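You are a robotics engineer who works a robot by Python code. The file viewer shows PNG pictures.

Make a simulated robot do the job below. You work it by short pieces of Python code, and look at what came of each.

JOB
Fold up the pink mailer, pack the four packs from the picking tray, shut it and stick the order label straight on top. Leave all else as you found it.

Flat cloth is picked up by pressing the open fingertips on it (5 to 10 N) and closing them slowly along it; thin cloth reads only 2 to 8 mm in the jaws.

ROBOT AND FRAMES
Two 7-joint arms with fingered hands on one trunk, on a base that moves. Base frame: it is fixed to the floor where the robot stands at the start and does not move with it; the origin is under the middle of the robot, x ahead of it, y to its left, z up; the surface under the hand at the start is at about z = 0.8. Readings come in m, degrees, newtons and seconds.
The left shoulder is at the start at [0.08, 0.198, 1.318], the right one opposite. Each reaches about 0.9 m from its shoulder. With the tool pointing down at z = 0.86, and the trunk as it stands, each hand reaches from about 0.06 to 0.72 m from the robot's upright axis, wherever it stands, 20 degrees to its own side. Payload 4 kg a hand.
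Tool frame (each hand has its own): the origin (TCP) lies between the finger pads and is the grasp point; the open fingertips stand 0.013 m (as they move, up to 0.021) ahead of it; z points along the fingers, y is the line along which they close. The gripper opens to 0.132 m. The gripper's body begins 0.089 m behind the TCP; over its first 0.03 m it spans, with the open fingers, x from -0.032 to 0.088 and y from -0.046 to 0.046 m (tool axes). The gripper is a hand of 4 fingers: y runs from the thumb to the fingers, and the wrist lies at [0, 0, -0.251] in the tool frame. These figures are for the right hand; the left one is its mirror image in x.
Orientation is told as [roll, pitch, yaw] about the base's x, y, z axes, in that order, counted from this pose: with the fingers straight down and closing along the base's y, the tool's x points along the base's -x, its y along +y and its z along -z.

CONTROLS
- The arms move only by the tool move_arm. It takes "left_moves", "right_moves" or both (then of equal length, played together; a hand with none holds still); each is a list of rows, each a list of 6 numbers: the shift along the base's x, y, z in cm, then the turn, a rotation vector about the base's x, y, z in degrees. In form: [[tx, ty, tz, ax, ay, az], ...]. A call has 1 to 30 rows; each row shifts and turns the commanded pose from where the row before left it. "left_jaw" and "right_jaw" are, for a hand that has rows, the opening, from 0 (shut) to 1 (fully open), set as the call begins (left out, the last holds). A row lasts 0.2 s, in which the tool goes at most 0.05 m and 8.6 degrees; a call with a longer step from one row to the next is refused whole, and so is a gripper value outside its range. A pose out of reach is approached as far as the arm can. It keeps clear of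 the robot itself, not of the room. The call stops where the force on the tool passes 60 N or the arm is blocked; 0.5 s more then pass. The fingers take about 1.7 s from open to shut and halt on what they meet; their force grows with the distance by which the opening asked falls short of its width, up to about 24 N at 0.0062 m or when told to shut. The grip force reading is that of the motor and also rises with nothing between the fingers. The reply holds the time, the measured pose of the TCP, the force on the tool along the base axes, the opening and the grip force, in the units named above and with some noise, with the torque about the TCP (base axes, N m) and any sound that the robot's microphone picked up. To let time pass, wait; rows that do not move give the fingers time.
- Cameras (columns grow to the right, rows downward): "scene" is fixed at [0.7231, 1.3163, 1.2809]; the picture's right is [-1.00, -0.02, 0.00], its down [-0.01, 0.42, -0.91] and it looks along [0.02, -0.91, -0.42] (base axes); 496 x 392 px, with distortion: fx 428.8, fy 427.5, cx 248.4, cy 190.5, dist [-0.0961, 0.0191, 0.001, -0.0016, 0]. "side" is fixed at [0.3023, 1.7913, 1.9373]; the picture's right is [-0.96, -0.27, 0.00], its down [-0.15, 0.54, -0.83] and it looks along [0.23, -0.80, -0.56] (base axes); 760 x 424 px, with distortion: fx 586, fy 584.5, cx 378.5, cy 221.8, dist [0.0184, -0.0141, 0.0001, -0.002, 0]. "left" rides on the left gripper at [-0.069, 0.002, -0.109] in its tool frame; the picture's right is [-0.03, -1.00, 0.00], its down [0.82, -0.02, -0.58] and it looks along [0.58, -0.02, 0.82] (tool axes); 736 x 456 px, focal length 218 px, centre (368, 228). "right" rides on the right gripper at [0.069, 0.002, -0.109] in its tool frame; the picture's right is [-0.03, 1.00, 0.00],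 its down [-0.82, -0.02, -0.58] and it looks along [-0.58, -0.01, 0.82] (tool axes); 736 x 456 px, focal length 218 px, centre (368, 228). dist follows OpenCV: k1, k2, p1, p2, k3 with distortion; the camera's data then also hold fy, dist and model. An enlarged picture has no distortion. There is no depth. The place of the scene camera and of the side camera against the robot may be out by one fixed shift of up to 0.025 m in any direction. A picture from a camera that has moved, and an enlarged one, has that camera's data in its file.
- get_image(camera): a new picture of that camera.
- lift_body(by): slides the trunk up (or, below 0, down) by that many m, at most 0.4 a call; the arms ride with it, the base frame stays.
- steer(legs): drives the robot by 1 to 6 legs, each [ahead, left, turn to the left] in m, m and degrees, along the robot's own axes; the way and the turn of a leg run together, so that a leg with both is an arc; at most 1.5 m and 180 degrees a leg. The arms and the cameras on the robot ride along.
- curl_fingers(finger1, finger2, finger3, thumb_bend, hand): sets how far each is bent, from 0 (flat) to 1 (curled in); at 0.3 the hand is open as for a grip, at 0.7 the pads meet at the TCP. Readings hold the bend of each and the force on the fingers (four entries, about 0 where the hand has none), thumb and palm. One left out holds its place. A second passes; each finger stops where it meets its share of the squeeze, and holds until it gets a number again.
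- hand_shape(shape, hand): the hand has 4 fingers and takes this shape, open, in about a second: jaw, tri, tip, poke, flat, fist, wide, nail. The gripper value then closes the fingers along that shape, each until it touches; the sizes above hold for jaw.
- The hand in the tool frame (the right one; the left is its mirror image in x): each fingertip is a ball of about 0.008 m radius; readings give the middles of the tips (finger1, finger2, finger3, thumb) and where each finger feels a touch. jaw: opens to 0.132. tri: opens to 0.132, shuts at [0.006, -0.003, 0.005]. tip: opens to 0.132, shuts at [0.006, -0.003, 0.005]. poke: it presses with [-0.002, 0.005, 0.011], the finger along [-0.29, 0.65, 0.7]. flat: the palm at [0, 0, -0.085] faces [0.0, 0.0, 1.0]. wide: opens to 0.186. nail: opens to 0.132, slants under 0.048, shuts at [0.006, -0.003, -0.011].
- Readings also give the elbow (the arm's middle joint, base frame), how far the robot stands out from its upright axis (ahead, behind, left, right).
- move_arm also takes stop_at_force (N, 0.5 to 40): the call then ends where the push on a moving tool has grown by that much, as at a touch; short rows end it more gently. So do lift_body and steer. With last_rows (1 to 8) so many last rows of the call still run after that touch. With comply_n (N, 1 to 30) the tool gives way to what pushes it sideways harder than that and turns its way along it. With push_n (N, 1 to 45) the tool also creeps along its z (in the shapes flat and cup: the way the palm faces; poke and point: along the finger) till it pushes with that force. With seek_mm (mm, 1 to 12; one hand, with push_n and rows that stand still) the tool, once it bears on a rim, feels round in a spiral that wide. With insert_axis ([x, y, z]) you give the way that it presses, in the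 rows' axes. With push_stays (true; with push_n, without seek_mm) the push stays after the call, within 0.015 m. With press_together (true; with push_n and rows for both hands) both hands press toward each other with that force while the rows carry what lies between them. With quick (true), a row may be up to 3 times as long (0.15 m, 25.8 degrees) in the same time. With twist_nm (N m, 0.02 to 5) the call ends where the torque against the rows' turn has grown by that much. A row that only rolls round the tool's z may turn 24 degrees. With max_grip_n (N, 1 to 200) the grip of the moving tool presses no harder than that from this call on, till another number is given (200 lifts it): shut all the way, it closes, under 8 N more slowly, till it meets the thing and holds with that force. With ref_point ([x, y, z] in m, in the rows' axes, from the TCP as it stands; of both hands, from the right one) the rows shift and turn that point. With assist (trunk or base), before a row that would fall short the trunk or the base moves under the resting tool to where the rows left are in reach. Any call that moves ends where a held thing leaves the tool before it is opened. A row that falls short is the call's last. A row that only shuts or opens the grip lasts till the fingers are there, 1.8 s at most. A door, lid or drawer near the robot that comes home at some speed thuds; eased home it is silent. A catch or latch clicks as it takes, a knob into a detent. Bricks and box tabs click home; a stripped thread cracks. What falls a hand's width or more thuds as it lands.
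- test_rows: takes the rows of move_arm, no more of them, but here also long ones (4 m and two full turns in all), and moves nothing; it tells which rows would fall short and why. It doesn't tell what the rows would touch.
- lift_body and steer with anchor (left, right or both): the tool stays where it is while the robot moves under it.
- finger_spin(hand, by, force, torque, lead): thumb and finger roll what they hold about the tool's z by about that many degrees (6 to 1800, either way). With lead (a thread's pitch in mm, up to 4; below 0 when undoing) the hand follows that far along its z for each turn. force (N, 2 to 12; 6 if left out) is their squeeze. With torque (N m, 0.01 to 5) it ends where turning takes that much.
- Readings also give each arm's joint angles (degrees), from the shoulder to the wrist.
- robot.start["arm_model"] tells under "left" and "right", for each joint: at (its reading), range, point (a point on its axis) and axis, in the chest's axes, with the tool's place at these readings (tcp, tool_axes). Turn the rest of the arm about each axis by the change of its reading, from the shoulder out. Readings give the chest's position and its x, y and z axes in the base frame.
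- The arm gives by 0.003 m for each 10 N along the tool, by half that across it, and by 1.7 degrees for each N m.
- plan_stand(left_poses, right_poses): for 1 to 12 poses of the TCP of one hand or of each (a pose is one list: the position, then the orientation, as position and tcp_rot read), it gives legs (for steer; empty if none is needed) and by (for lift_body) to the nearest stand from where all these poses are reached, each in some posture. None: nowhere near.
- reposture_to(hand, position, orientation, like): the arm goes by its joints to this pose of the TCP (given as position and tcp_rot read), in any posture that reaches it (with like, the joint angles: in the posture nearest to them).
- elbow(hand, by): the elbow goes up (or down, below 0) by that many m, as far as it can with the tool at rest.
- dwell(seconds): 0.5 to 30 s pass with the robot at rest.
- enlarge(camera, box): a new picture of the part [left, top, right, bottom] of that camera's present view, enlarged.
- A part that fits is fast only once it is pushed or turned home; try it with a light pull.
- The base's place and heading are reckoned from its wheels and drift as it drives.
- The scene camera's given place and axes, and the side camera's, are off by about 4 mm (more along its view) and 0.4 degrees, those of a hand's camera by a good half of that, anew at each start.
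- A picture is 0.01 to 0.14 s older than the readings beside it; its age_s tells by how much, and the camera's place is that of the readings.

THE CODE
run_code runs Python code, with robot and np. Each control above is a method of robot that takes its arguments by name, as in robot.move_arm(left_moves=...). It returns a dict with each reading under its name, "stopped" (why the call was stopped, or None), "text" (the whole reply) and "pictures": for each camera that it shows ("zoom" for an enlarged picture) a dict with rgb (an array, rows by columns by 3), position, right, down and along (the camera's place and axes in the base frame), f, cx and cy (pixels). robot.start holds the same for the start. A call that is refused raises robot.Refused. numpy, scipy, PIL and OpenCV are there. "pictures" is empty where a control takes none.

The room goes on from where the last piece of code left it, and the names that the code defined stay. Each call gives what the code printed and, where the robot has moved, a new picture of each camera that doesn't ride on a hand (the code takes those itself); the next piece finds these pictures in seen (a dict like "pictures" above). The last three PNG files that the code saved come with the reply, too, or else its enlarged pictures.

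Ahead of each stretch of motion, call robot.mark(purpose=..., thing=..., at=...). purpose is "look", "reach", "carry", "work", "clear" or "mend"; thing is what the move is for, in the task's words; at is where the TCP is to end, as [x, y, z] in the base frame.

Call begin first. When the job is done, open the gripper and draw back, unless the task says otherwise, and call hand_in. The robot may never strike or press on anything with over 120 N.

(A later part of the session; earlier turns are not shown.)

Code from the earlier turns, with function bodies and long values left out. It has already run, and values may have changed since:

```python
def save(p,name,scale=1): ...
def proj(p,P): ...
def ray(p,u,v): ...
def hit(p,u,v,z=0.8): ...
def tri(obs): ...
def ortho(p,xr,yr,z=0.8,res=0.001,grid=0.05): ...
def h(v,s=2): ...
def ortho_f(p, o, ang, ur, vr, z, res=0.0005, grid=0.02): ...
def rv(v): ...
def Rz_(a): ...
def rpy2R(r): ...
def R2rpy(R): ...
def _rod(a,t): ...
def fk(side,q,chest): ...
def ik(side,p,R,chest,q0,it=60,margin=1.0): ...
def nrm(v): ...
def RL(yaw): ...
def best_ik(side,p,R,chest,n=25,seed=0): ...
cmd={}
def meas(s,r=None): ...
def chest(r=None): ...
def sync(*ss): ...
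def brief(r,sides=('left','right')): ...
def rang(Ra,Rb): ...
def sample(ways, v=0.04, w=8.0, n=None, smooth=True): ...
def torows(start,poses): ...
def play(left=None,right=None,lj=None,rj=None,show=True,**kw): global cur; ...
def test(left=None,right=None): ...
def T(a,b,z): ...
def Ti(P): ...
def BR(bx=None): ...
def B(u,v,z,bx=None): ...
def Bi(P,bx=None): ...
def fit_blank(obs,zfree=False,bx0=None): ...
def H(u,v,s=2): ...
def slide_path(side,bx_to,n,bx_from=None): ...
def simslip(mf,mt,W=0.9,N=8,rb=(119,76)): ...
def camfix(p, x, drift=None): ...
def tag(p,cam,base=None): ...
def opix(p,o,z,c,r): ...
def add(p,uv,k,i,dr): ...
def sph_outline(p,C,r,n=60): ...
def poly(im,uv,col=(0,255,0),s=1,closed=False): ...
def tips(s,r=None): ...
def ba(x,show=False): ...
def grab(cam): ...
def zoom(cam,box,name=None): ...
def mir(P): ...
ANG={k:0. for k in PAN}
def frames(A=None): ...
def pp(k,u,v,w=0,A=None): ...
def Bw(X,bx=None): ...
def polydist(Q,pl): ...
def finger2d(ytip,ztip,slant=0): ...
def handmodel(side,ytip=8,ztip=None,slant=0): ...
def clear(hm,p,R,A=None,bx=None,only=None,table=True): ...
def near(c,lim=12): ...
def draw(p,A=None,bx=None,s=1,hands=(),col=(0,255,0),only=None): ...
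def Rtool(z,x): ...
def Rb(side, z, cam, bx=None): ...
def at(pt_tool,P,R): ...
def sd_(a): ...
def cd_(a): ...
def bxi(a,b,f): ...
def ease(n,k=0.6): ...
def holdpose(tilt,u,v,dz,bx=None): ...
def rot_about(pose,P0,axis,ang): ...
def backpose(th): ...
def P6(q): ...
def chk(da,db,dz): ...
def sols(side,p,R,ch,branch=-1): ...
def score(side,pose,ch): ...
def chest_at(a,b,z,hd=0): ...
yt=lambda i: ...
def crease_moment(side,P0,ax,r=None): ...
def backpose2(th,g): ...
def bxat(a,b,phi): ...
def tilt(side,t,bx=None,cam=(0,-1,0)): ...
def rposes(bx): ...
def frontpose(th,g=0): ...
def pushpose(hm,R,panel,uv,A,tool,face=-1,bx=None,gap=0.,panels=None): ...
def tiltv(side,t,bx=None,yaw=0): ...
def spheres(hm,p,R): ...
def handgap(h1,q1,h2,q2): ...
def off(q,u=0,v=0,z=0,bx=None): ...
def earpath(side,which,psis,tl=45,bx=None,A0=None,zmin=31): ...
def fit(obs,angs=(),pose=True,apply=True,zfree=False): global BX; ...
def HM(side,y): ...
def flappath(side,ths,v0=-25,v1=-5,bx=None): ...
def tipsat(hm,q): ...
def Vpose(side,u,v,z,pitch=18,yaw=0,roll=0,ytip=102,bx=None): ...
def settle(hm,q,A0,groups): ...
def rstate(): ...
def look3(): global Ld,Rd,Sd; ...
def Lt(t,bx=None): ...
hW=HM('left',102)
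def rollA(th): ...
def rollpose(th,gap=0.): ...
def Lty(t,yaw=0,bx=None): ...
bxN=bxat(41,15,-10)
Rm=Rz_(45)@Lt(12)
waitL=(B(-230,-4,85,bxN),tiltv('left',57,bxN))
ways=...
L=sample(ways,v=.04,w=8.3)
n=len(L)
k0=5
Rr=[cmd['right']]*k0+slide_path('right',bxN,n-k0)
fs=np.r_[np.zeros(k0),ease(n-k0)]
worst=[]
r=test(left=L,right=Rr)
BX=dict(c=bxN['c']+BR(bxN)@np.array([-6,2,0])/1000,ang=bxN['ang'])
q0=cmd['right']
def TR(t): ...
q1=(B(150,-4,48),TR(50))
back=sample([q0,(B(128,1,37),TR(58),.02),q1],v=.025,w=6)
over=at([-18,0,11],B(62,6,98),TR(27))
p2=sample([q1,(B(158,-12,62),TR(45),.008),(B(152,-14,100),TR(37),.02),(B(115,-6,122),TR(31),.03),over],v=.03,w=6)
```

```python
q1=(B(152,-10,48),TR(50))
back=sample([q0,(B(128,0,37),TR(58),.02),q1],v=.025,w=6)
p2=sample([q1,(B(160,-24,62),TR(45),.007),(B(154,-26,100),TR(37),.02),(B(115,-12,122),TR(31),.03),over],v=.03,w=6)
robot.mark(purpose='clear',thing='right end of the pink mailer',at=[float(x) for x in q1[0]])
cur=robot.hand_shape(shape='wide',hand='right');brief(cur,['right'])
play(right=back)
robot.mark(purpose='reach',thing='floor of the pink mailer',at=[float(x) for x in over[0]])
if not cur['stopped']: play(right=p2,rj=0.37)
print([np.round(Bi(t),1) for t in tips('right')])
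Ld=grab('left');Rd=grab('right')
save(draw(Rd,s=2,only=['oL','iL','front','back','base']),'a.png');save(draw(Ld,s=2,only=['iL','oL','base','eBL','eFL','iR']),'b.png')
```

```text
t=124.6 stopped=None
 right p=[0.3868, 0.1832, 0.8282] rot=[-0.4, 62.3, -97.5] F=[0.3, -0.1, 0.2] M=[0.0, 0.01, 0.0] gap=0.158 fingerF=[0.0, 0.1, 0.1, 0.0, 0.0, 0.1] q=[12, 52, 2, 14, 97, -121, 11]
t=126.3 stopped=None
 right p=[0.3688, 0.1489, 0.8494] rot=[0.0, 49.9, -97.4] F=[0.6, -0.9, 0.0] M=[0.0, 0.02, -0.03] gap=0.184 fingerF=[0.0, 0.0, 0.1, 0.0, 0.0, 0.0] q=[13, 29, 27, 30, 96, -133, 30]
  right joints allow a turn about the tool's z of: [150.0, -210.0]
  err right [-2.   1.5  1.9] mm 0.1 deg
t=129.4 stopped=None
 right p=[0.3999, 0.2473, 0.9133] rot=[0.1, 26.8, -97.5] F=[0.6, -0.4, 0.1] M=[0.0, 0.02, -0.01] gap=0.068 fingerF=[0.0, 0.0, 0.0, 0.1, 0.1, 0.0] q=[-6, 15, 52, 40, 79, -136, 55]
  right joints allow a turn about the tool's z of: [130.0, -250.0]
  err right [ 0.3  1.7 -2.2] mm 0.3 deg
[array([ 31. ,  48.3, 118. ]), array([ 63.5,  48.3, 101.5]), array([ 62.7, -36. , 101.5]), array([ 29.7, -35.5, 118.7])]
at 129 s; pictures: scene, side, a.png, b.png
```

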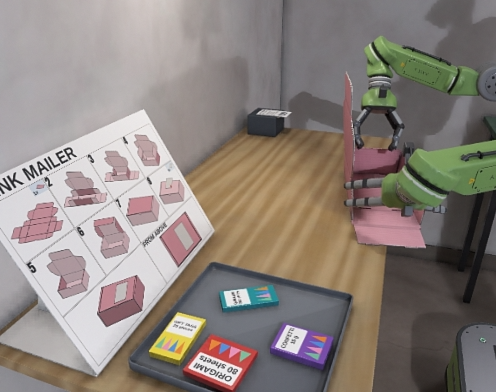

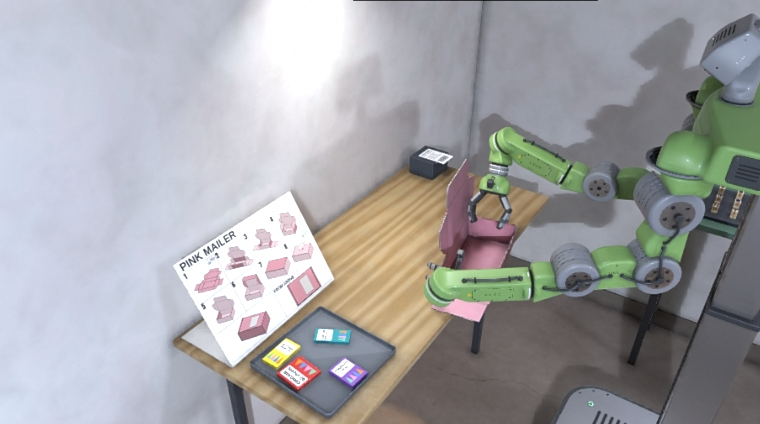

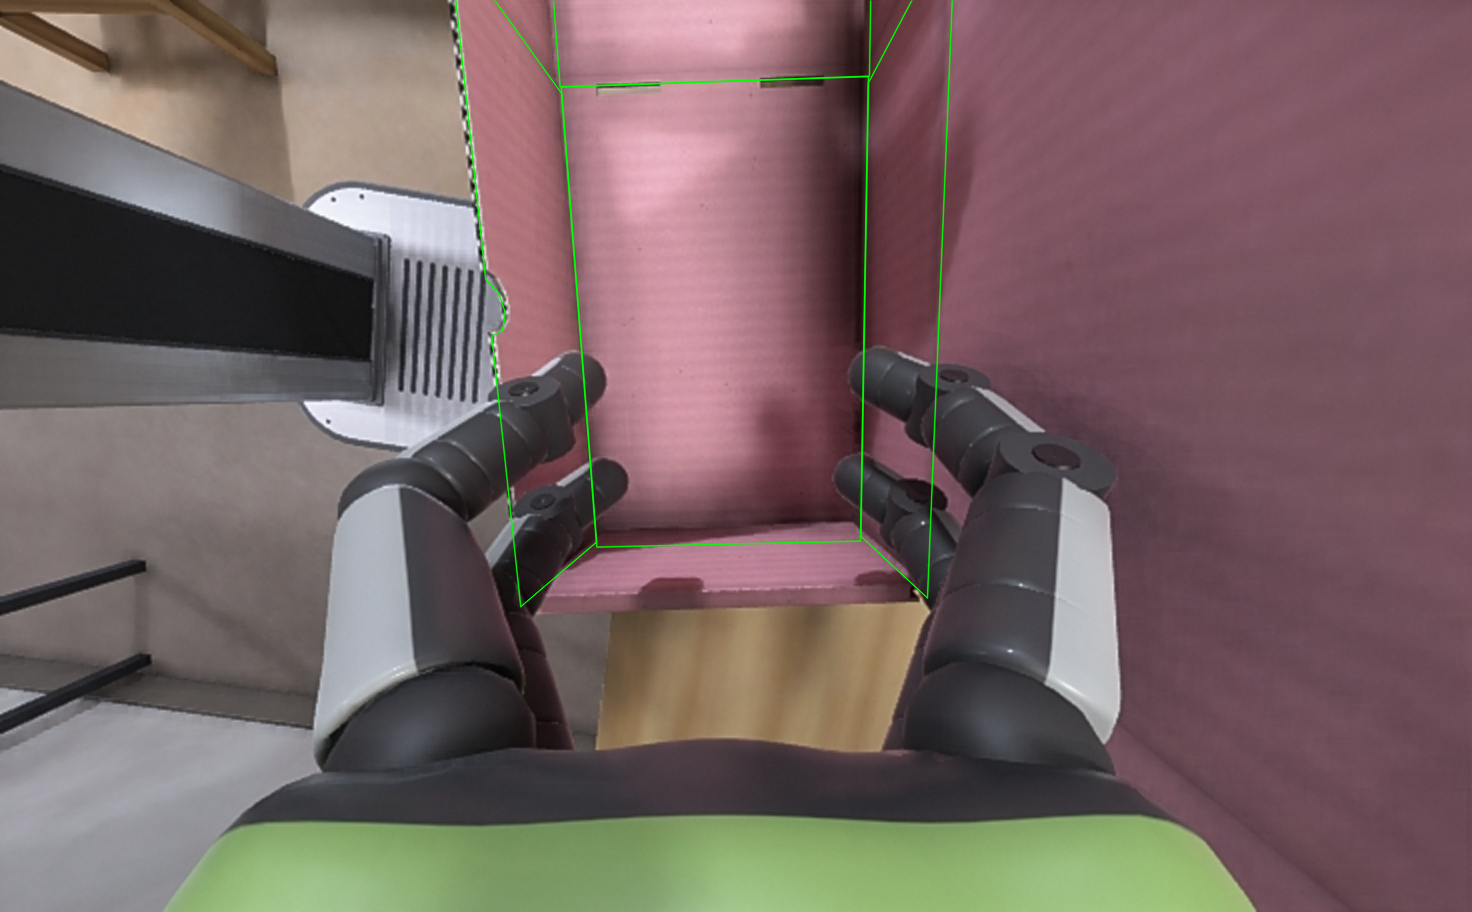

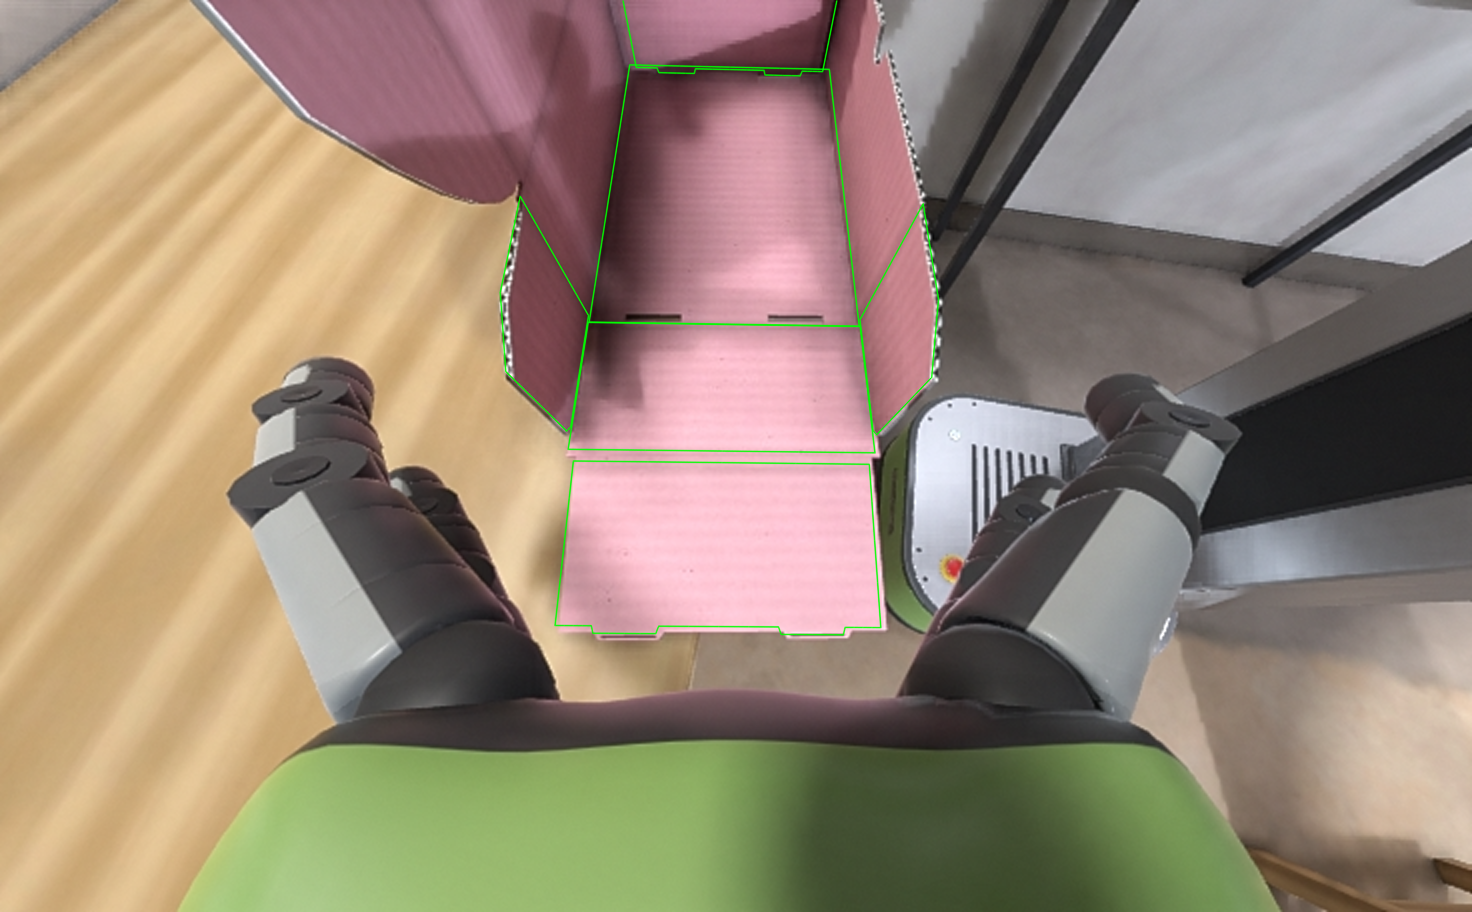

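```python
obs=[(Ld,H(558,631),'iL',(-279.6,70.6,1.5)),(Ld,H(886,631),'iL',(-279.6,-70.6,1.5)),(Ld,H(627,317),'base',(-114.6,56,1.5)),(Ld,H(681,318),'base',(-114.6,24.8,1.5)),(Ld,H(768,319),'base',(-114.6,-24.8,1.5)),(Ld,H(823,320),'base',(-114.6,-56,1.5)),
(Ld,H(510,378),'eBL',(-190,136,0)),(Ld,H(935,380),'eFL',(-190,-136,0)),
(Rd,H(597,90),'base',(-114.6,-56,1.5)),(Rd,H(660,88),'base',(-114.6,-24.8,1.5)),(Rd,H(760,82),'base',(-114.6,24.8,1.5)),(Rd,H(823,80),'base',(-114.6,56,1.5)),(Rd,H(505,303),'front',(0,-143,0))]
fit(obs,angs=('front','back','iL'))
press=at([-18,0,10],B(40,8,11),TR(25))
print(near(clear(HM('right',42),*press),25))
def TL(t): return tiltv('left',t)
UP=lambda y:[-18,0,float(np.interp(y,[58,66,74,86,102],[10,8,5,-1.5,-12]))]
e0=at(UP(102),B(-170,0,56),TL(58))
print('straddle',near(clear(HM('left',102),*e0),15),tipsat(HM('left',102),e0))
def earang(y,q):
    hm=HM('left',y);out=[]
    for k in('eFL','eBL'):
        a=180.
        while a>0 and clear(hm,*q,{k:a},only=[k])[k][0]>0: a-=1
        out.append((a,clear(hm,*q,{k:a},only=[k])[k][1]))
    return out
for y,u,t in ((102,-170,58),(86,-170,58),(74,-168,58),(58,-162,58),(58,-140,56),(58,-120,54),(58,-100,52),(62,-80,50),(66,-60,50),(66,-50,50),(68,-50,50)):
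    q=at(UP(y),B(u,0,56),TL(t));c=clear(HM('left',y),*q,only=['front','back','base','oL','iL','dL','lid'])
    print(y,u,earang(y,q),near(c,12),handgap(HM('left',y),q,HM('right',42),press))
```

```text
box [40.9 23.8] phi -10.3 moved [-2.7 -0.6] 0.3 deg  {'front': 86.2, 'back': 86.2, 'iL': -0.8} res [ 0.1  0.8  0.1  0.8  0.   0.1  0.9 -0.2  1.2 -0.2  1.2 -0.4  0.   0.1
 -0.2  0.7  0.8 -0.1  0.6 -0.4  0.7  0.6  0.8  0.3 -0.1  1.4]
{'base': (4.5, 'f2T'), 'back': (4.7, 'f2p'), 'lid': (5.7, 'f1p'), 'table': (7.5, 'f2T'), 'front': (20.7, 'f3p'), 'sR': (23.1, 'palm'), 'iR': (23.3, 'palm')}
straddle {'eFL': (-1.4, 'thm'), 'eBL': (-1.4, 'f1m')} {'f1T': [-170, 102, 56], 'thT': [-170, -102, 56], 'f2T': [-189, 102, 25], 'f3T': [-189, -102, 25]}
102 -170 [(1.0, 'thm'), (1.0, 'f1m')] {} (173, 'f1T', 'f1T')
86 -170 [(10.0, 'thm'), (10.0, 'f1m')] {} (169, 'f1T', 'f1T')
74 -168 [(18.0, 'thd'), (18.0, 'f1d')] {} (165, 'f1T', 'f1T')
58 -162 [(34.0, 'thT'), (34.0, 'f1T')] {} (162, 'f1T', 'f1T')
58 -140 [(55.0, 'thT'), (55.0, 'f1T')] {} (140, 'f1T', 'f1T')
58 -120 [(96.0, 'thT'), (96.0, 'f1T')] {} (121, 'f1T', 'f1T')
58 -100 [(142.0, 'thT'), (142.0, 'f1T')] {} (101, 'f1T', 'f1T')
62 -80 [(166.0, 'thT'), (166.0, 'f1T')] {'front': (6.9, 'f3T'), 'back': (6.9, 'f2T'), 'lid': (10.8, 'f1m'), 'dL': (11.0, 'f1m')} (81, 'f1T', 'f1T')
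66 -60 [(175.0, 'thT'), (175.0, 'f1T')] {'front': (2.9, 'f3T'), 'back': (2.9, 'f2T'), 'lid': (8.4, 'f1m')} (62, 'f1T', 'f1T')
66 -50 [(176.0, 'f3T'), (176.0, 'f2T')] {'front': (2.9, 'f3T'), 'back': (2.9, 'f2T'), 'lid': (8.4, 'f1m')} (53, 'f1T', 'f1d')
68 -50 [(178.0, 'f3T'), (178.0, 'f2T')] {'front': (0.9, 'f3T'), 'back': (0.9, 'f2T'), 'lid': (7.2, 'f1m')} (53, 'f1T', 'f1d')
at 129 s; pictures: none, as the robot has not moved
```

```python
UP=lambda y:[-18,0,float(np.interp(y,[58,74,86,102],[5,5,-1.5,-12]))]
press=at([-18,0,5],B(40,2,11),TR(25))
e0=at(UP(102),B(-177,0,56),TL(58))
Rr=sample([cmd['right'],(*off(press,z=12),.03),(*off(press,z=-9),.007)],v=.03,w=6,smooth=False)
L=sample([cmd['left'],e0],n=len(Rr))
for q,r in zip(L,Rr): print(near(clear(hW,*q),8),near(clear(HM('right',42),*r),8))
robot.mark(purpose='reach',thing='left ears of the pink mailer',at=[float(x) for x in e0[0]])
play(left=L,right=Rr);rstate();print([np.round(Bi(t),1) for t in tips('left')])
```

```text
{} {}
{} {}
{} {}
{} {'base': (4.7, 'f2T'), 'table': (7.7, 'f2T')}
{'eBL': (7.9, 'f1d')} {'base': (-2.2, 'f2T'), 'table': (0.8, 'f2T')}
{'eFL': (1.5, 'thm'), 'eBL': (1.6, 'f1m')} {'base': (-8.0, 'f2T'), 'table': (-6.0, 'f2T')}
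t=131.8 stopped=None
 left p=[0.4216, 0.4751, 0.8333] rot=[0.2, -58.0, -97.3] F=[-0.3, -0.1, 0.1] M=[0.02, 0.01, 0.02] gap=0.184 fingerF=[0.0, 0.1, 0.0, 0.0, 0.0, 0.1] q=[27, -1, 63, 17, 96, -120, 23]
 right p=[0.3994, 0.2737, 0.826] rot=[0.1, 24.4, -97.5] F=[-3.7, 4.7, 22.3] M=[-0.19, 0.44, -0.06] gap=0.069 fingerF=[0.1, 7.9, 14.8, 0.0, 0.1, 0.1] q=[-10, 16, 38, 42, 65, -119, 43]
  right_touch: [None, [-0.0233, 0.0428, 0.0151], [-0.0229, -0.046, 0.0137], None]
  left joints allow a turn about the tool's z of: [210.0, -150.0]
  right joints allow a turn about the tool's z of: [140.0, -220.0]
  err left [ 0.2  0.4 -0.6] mm 0.2 deg
  err right [ 0.7 -0.1 12.4] mm 0.8 deg
[array([ 7.6, 45. , 29.9]), array([40.9, 43.8, 14.2]), array([ 39.4, -41.2,  14.6]), array([  5.9, -38.8,  30.6])] [0.49, 0.5, 0.48, 0.49] F box [-4.2 -4.2 22.3] left [ 0.1 -0.3  0.1]
touch [None, array([41.2, 45.4,  3.2]), array([ 40.6, -43.4,   4.5]), None]
[array([-177.8,  100.8,   55.3]), array([-192.6,   98.2,   23. ]), array([-193.1,  -98.2,   23. ]), array([-178.9,  -99.6,   57.9])]
at 132 s; pictures: scene, side
```

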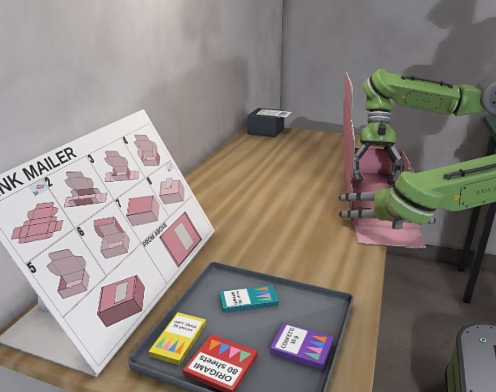

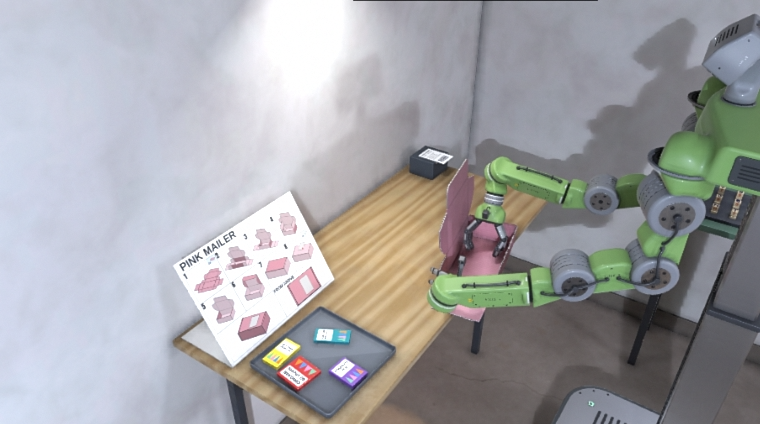

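```python
def E(u,t,y=58,z=56): return at(UP(y),B(u,0,z),TL(t))
L=sample([cmd['left'],E(-163,58)],n=4)+[E(-160,58),E(-152,57),E(-142,56),E(-132,55),E(-122,54),E(-111,53),E(-100,52)]
robot.mark(purpose='work',thing='left ears of the pink mailer',at=[float(x) for x in L[-1][0]])
play(left=L,lj=0.545);rstate();print([np.round(Bi(t),1) for t in tips('left')])
Ld=grab('left');Rd=grab('right');A=dict(eFL=142,eBL=142)
save(np.vstack([draw(Rd,A,s=1.5,only=['eFL','eBL','base']),draw(Ld,A,s=1.5,only=['base','eBL','eFL'])]),'c.png')
```

```text
t=135.2 stopped=None
 left p=[0.4143, 0.4125, 0.8449] rot=[-0.2, -52.2, -97.2] F=[0.2, 1.7, 1.0] M=[-0.02, 0.04, -0.03] gap=0.097 fingerF=[1.1, 0.1, 0.0, 0.0, 1.3, 0.0] q=[17, -8, 70, 24, 88, -112, 29]
  left_touch: [[-0.0228, 0.0572, 0.0151], None, None, [-0.0236, -0.0605, 0.0134]]
  right_touch: [None, [-0.0235, 0.0448, 0.0143], [-0.0235, -0.0441, 0.0139], None]
  left joints allow a turn about the tool's z of: [220.0, -150.0]
  err left [ 0.4 -1.3  0.5] mm 0.4 deg
[array([ 9. , 43. , 30.3]), array([42.3, 44. , 15.4]), array([ 40.7, -42.3,  14.2]), array([  6.8, -40.8,  30.8])] [0.49, 0.49, 0.49, 0.49] F box [-1.8 -6.2 20.3] left [-1.7 -0.   1. ]
touch [None, array([43. , 45.3,  4. ]), array([ 41.8, -43.6,   4.1]), None]
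[array([-97.9,  54.9,  55.5]), array([-119.9,   58.2,   27.1]), array([-120.1,  -56.2,   27.9]), array([-99.2, -55.5,  55.7])]
at 135 s; pictures: scene, side, c.png
```

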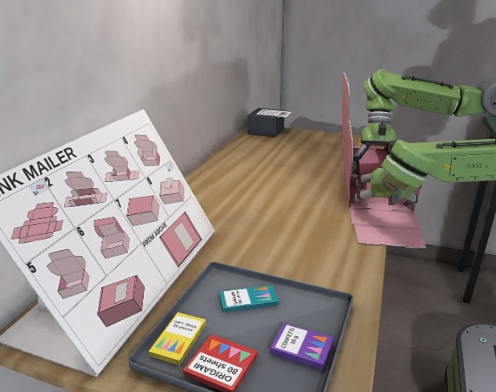

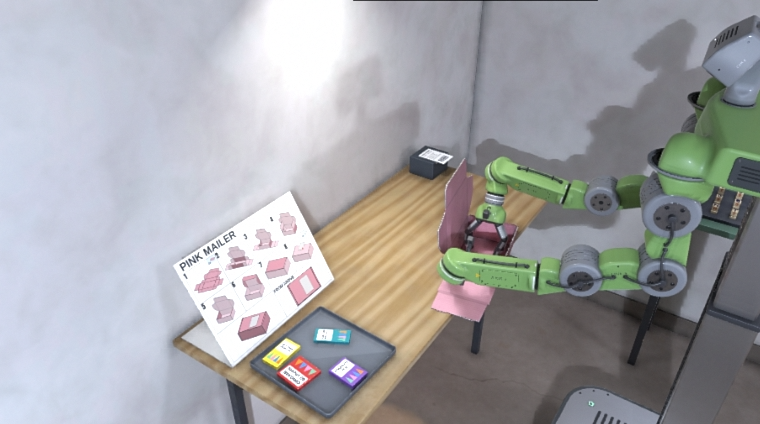

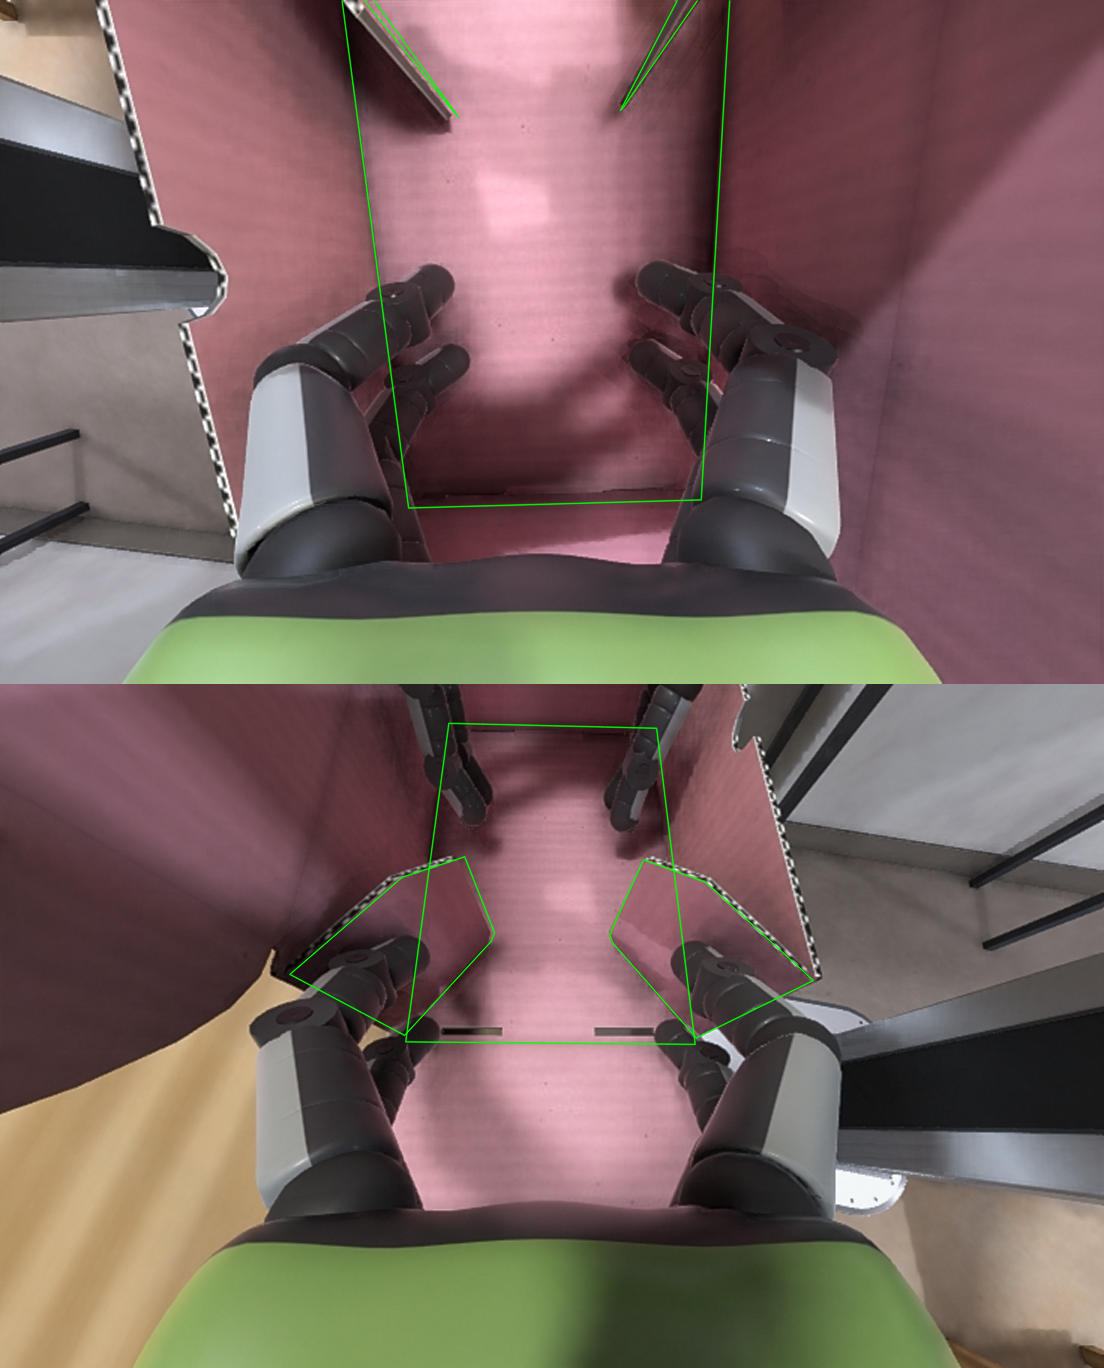

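```python
L=[E(-90,51,62),E(-80,50,64),E(-70,50,66),E(-60,50,66),E(-54,50,66)]
robot.mark(purpose='work',thing='left ears of the pink mailer',at=[float(x) for x in L[-1][0]])
play(left=L,lj=0.66);print([np.round(Bi(t),1) for t in tips('left')],cur['left_finger forces'])
Ld=grab('left');Rd=grab('right');A=dict(eFL=175,eBL=175)
save(np.vstack([draw(Rd,A,s=1.5,only=['eFL','eBL','base']),draw(Ld,A,s=1.5,only=['base','eBL','eFL'])]),'c.png')
```

```text
t=136.6 stopped=None
 left p=[0.4099, 0.3728, 0.8439] rot=[0.2, -49.8, -97.4] F=[4.3, 11.0, 0.1] M=[0.03, 0.11, -0.11] gap=0.119 fingerF=[5.3, 5.6, 3.2, 0.1, 10.8, 0.0] q=[11, -10, 70, 26, 84, -107, 31]
  left_touch: [[-0.0194, 0.0723, 0.0071], [0.018, 0.0721, 0.0076], [0.016, -0.0727, 0.0068], [-0.0197, -0.072, 0.0067]]
  right_touch: [None, [-0.0231, 0.0453, 0.0136], [-0.0223, -0.0434, 0.0142], None]
  left joints allow a turn about the tool's z of: [220.0, -150.0]
  err left [ 1.6  4.3 -1. ] mm 0.3 deg
[array([-57. ,  65.4,  54. ]), array([-79.1,  66.3,  26.8]), array([-81.2, -63.8,  26.8]), array([-57.8, -64.5,  54.7])] [5.3, 5.6, 3.2, 0.1, 10.8, 0.0]
at 137 s; pictures: scene, side, c.png
```

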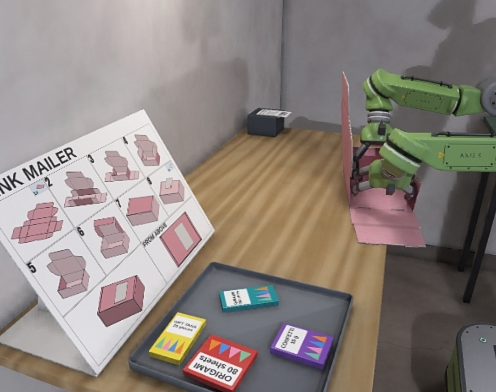

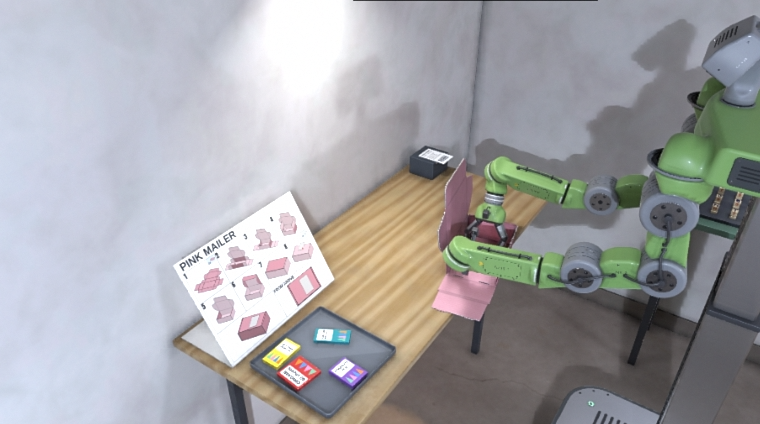

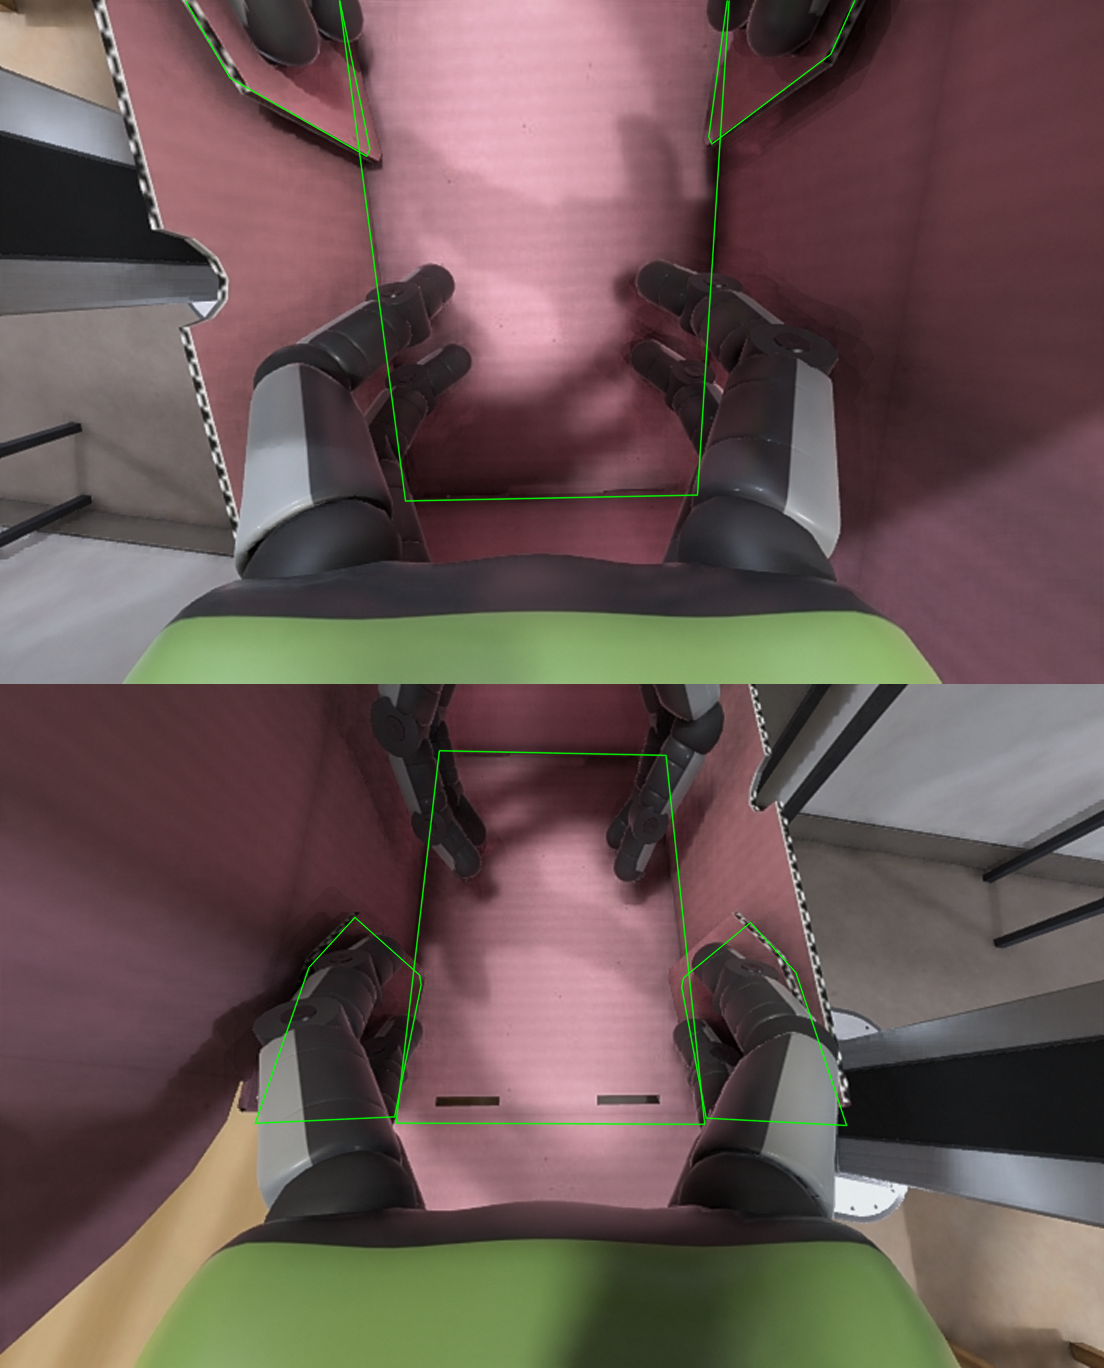

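```python
L=sample([cmd['left'],(*E(-75,50),.012),(*E(-130,54),.025),(*E(-185,58,z=66),.03)],v=.03)
robot.mark(purpose='clear',thing='left ears of the pink mailer',at=[float(x) for x in L[-1][0]])
play(left=L,lj=0.27);print([np.round(Bi(t),1) for t in tips('left')],cur['left_fingertips']);rstate()
Ld=grab('left');A=dict(eFL=85,eBL=85)
save(draw(Ld,A,s=2,only=['base','eBL','eFL']),'c.png');save(Ld,'b.png',2)
```

```text
t=138.3 stopped=None
 left p=[0.4259, 0.4993, 0.8524] rot=[0.5, -58.1, -97.4] F=[1.1, -0.8, 0.5] M=[-0.02, -0.03, 0.02] gap=0.048 fingerF=[0.0, 0.1, 0.1, 0.0, 0.0, 0.0] q=[29, 0, 65, 16, 99, -125, 26]
  right_touch: [None, [-0.0228, 0.0454, 0.0145], [-0.024, -0.0438, 0.0139], None]
  left joints allow a turn about the tool's z of: [220.0, -150.0]
  err left [ 1.8  2.4 -0.5] mm 0.3 deg
[array([-188.3,   29.2,   66.2]), array([-207.8,   29. ,   35.2]), array([-207.1,  -25.2,   35.9]), array([-187. ,  -32.8,   66.5])] [[-0.0181, 0.0278, 0.0041], [0.0185, 0.0275, 0.004], [0.0174, -0.0267, 0.004], [-0.0193, -0.0342, 0.0049]]
[array([10.4, 44.3, 31.5]), array([43.1, 44.7, 16.4]), array([ 42.7, -40.5,  16.1]), array([  8.7, -39.5,  32. ])] [0.49, 0.49, 0.49, 0.49] F box [ 1.7 -3.  19.8] left [0.7 1.2 0.5]
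touch [None, array([43.8, 47.4,  5.5]), array([ 44.4, -41.8,   5.3]), None]
at 138 s; pictures: scene, side, c.png, b.png
```

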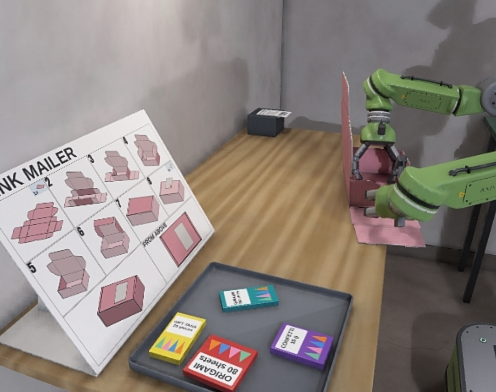

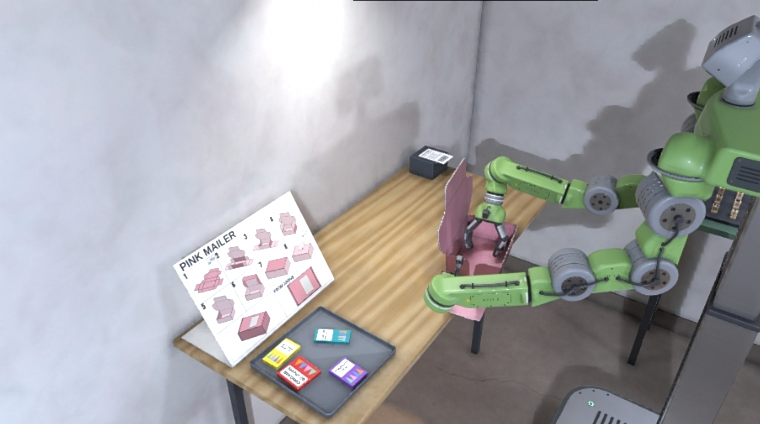

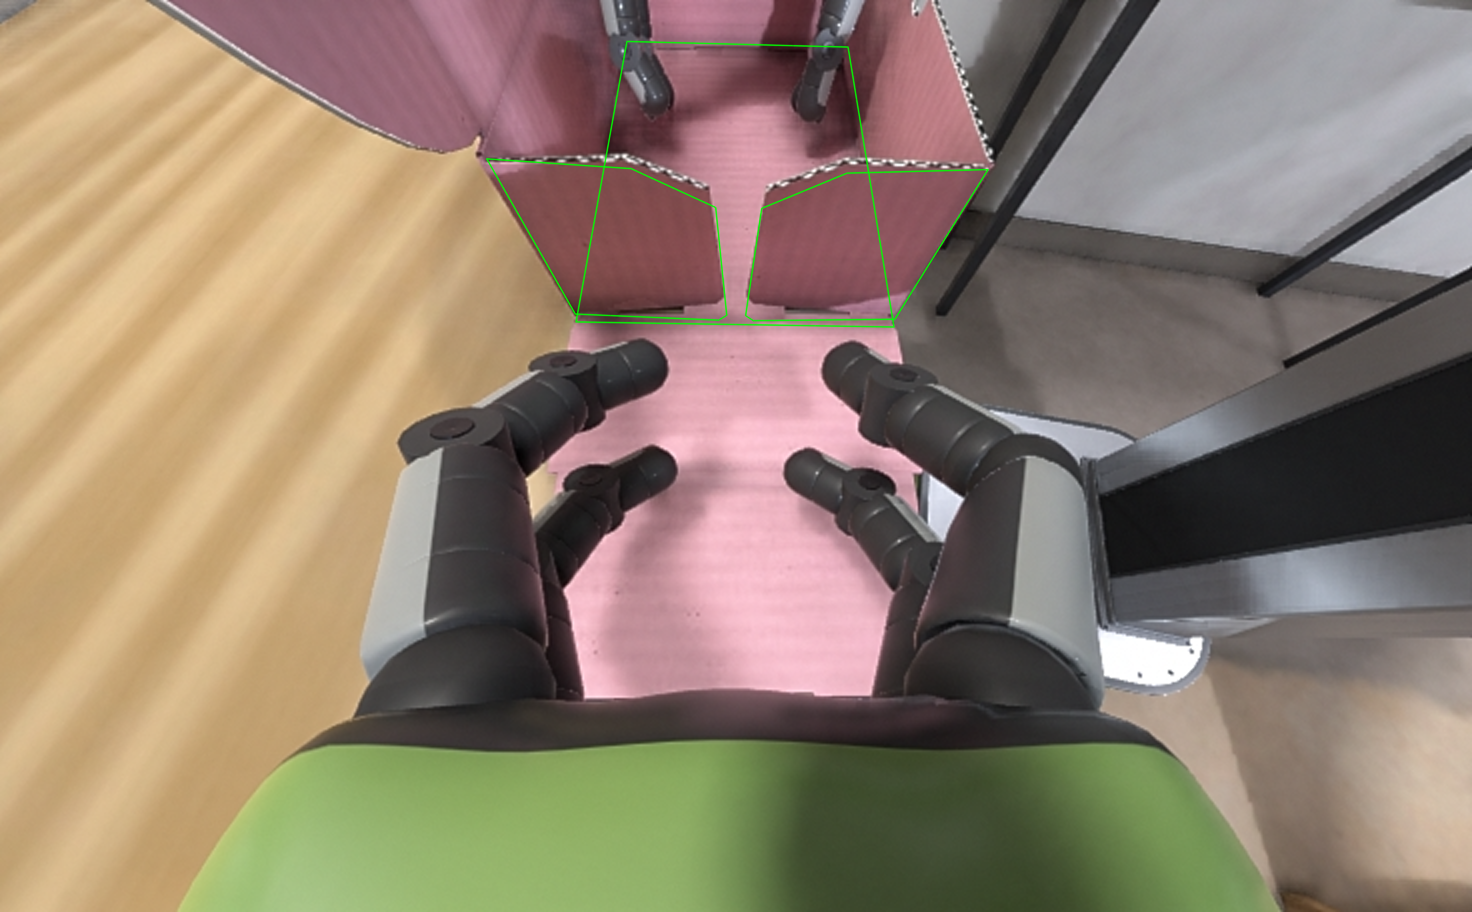

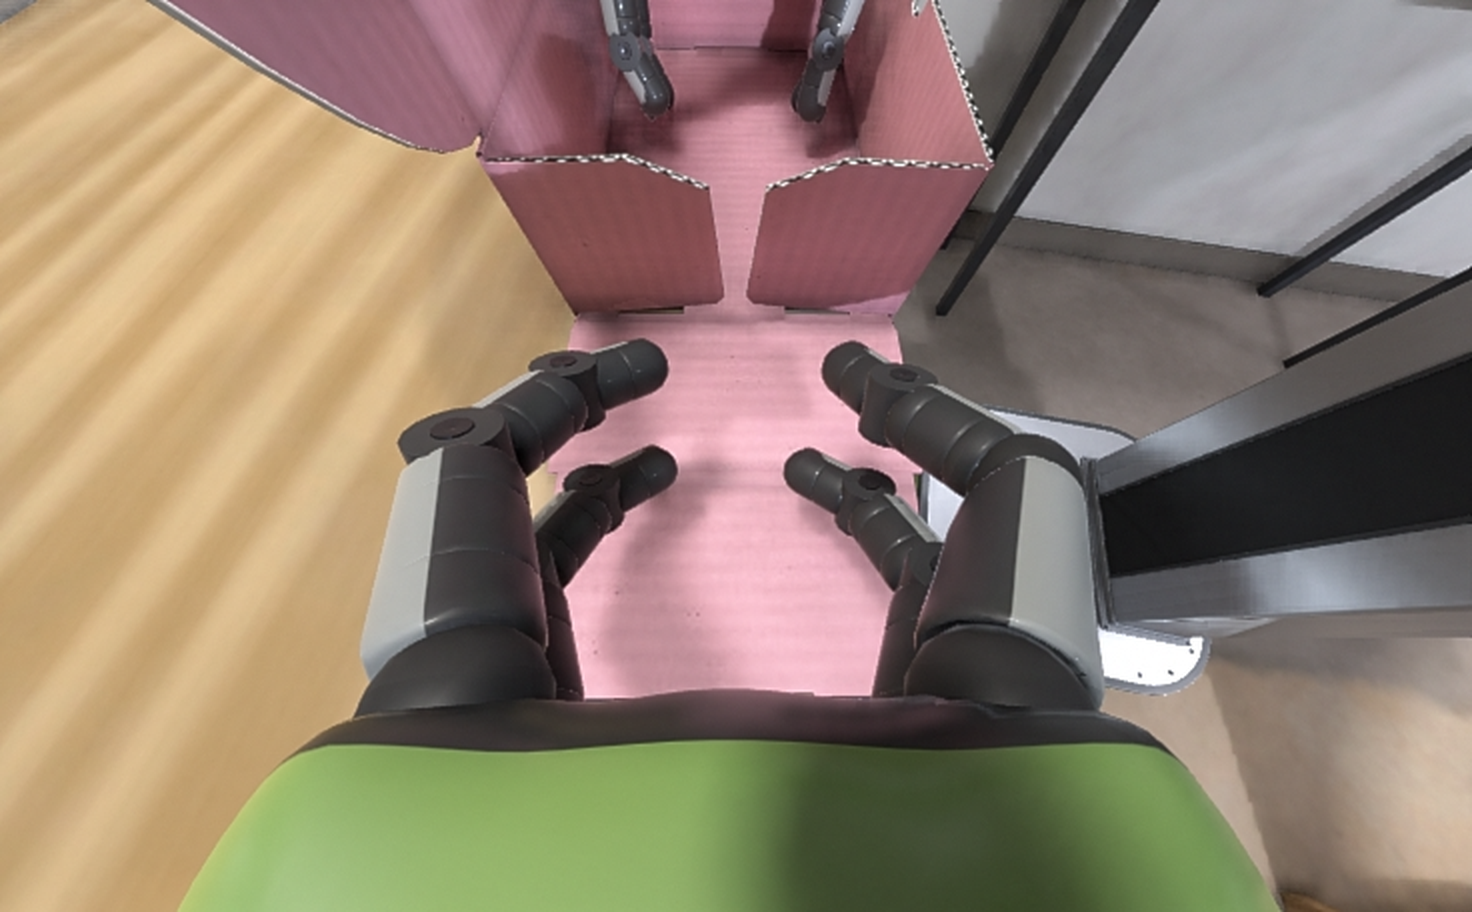

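```python
obs=[(Ld,H(683,312),'base',(-114.6,24.8,1.5)),(Ld,H(786,312),'base',(-114.6,-24.8,1.5)),(Ld,H(849,314),'base',(-114.6,-56,1.5)),
(Ld,H(708,187),'eBL',(-190,136,0)),(Ld,H(767,188),'eFL',(-190,-136,0)),(Ld,H(624,157),'eBL',(-164,149,0)),(Ld,H(849,160),'eFL',(-164,-149,0)),(Ld,H(481,156),'back',(-117,153,0)),(Ld,H(990,165),'front',(-117,-153,0)),(Ld,H(551,472),'oL',(-197.5,77.2,1.5)),(Ld,H(918,473),'oL',(-197.5,-77.2,1.5))]
ANG.update(eFL=88,eBL=88,iL=0)
fit(obs,angs=('front','back','eFL','eBL'))
h30=HM('left',29);TA_=[0,29,5]
hRp=HM('right',42);qRp=meas('right')
def flapL(al):
    t=np.interp(al,[-8,0,45,90],[68,68,58,44]);yw=np.interp(al,[0,20,70],[14,12,0]);v=np.interp(al,[10,80],[-40,-4])
    s=np.interp(al,[0,40,90],[268,266,268])
    return pushpose(h30,Rz_(yw)@Lt(t),'iL',(-s,v),dict(oL=al),TA_)
def rollAL(th): a=min(th,90);return dict(oL=90,sL=a,iL=th-a)
for al in(0,8,18,30,45,60,75,90):
    q=flapL(al);print(al,np.round(Bi(q[0]+q[1]@np.array(TA_)/1000)),near(clear(h30,*q,dict(oL=al)),22),handgap(h30,q,hRp,qRp))
def rollL(th):
    t=np.interp(th,[0,45,90,130],[44,24,6,0]);s=np.interp(th,[0,30,60,90,120,140,155,163],[268,264,252,243,246,256,262,263])
    return pushpose(h30,Lt(t),'iL',(-s,np.interp(th,[0,40],[-4,0])),rollAL(th),TA_)
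for th in(0,15,30,45,60,75,90,105,120,135,148,156,163):
    q=rollL(th);print(th,np.round(Bi(q[0]+q[1]@np.array(TA_)/1000)),tipsat(h30,q)['thT'],near(clear(h30,*q,rollAL(th)),12),handgap(h30,q,hRp,qRp))
```

```text
box [42.4 23.6] phi -10.8 moved [0.5 1.5] 0.5 deg  {'front': 84.9, 'back': 84.8, 'eFL': 90.3, 'eBL': 90.3} res [-0.  -0.2 -0.2  0.3  0.4 -0.4  0.8  0.3 -1.3  0.2  0.2 -0.5  0.1 -0.3
 -1.5 -0.5  1.1 -0.8 -2.4  0.2  1.4  0.3]
0 [-268.  -40.  -27.] {'iL': (-0.1, 'f1m')} (263, 'f1T', 'thT')
8 [-270.  -40.   -2.] {'iL': (-0.1, 'f1m')} (261, 'f1T', 'thT')
18 [-267.  -36.   26.] {'iL': (-0.1, 'f1m')} (256, 'f1T', 'thT')
30 [-256.  -30.   60.] {'iL': (-0.0, 'f1m'), 'table': (20.8, 'f3T')} (247, 'f1T', 'thT')
45 [-232.  -22.   96.] {'iL': (-0.1, 'f1d')} (228, 'f1T', 'cam')
60 [-202.  -14.  124.] {'iL': (0.0, 'f1T')} (191, 'f2T', 'cam')
75 [-167.   -7.  141.] {'iL': (-0.0, 'f1T')} (153, 'f2T', 'cam')
90 [-130.   -4.  149.] {'iL': (0.0, 'f1T')} (115, 'f2T', 'cam')
0 [-130.   -4.  149.] [-171, -22, 109] {'iL': (0.0, 'f1T')} (115, 'f2T', 'cam')
15 [-111.   -3.  148.] [-158, -21, 112] {'iL': (0.0, 'f1T')} (98, 'f2T', 'cam')
30 [-95.  -1. 141.] [-145, -19, 112] {'iL': (0.0, 'f2T')} (83, 'f2d', 'cam')
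45 [-84.  -0. 128.] [-137, -18, 105] {'iL': (0.0, 'f2T')} (68, 'f2p', 'cam')
60 [-78.  -0. 114.] [-133, -18, 97] {'iL': (0.0, 'f1T')} (55, 'f2p', 'cam')
75 [-74.  -0. 101.] [-131, -18, 89] {'iL': (-0.0, 'f1T'), 'sL': (5.6, 'thT'), 'oL': (5.8, 'thT')} (47, 'f2p', 'cam')
90 [-74.   0.  89.] [-132, -18, 82] {'iL': (0.0, 'f1T'), 'oL': (3.2, 'thT'), 'sL': (4.3, 'thT'), 'eFL': (9.7, 'thT'), 'eBL': (9.7, 'f3T')} (46, 'f2p', 'cam')
105 [-72.  -0.  78.] [-130, -18, 74] {'iL': (0.0, 'f1T'), 'oL': (0.3, 'thT'), 'sL': (2.5, 'thT'), 'eBL': (3.9, 'f3T'), 'eFL': (4.0, 'thT')} (48, 'f2p', 'cam')
120 [-72.   0.  66.] [-130, -18, 65] {'iL': (0.0, 'f1T'), 'oL': (0.9, 'thT'), 'eBL': (4.2, 'f3T'), 'eFL': (4.3, 'thT'), 'sL': (5.4, 'thd')} (50, 'palm', 'cam')
135 [-72.  -0.  51.] [-130, -18, 51] {'iL': (-0.0, 'f1T'), 'oL': (0.4, 'thT'), 'eFL': (3.7, 'thT'), 'eBL': (3.7, 'f3T'), 'sL': (7.2, 'thm')} (47, 'palm', 'cam')
148 [-76.   0.  37.] [-134, -18, 37] {'iL': (-0.0, 'f2T'), 'oL': (4.8, 'thT'), 'eBL': (8.1, 'f3T'), 'eFL': (8.2, 'thT')} (51, 'palm', 'cam')
156 [-81.  -0.  29.] [-139, -18, 29] {'iL': (-0.0, 'f2T'), 'oL': (9.9, 'thT')} (56, 'palm', 'cam')
163 [-87.  -0.  25.] [-145, -18, 25] {'iL': (0.0, 'f2T')} (63, 'palm', 'cam')
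at 138 s; pictures: none, as the robot has not moved
```

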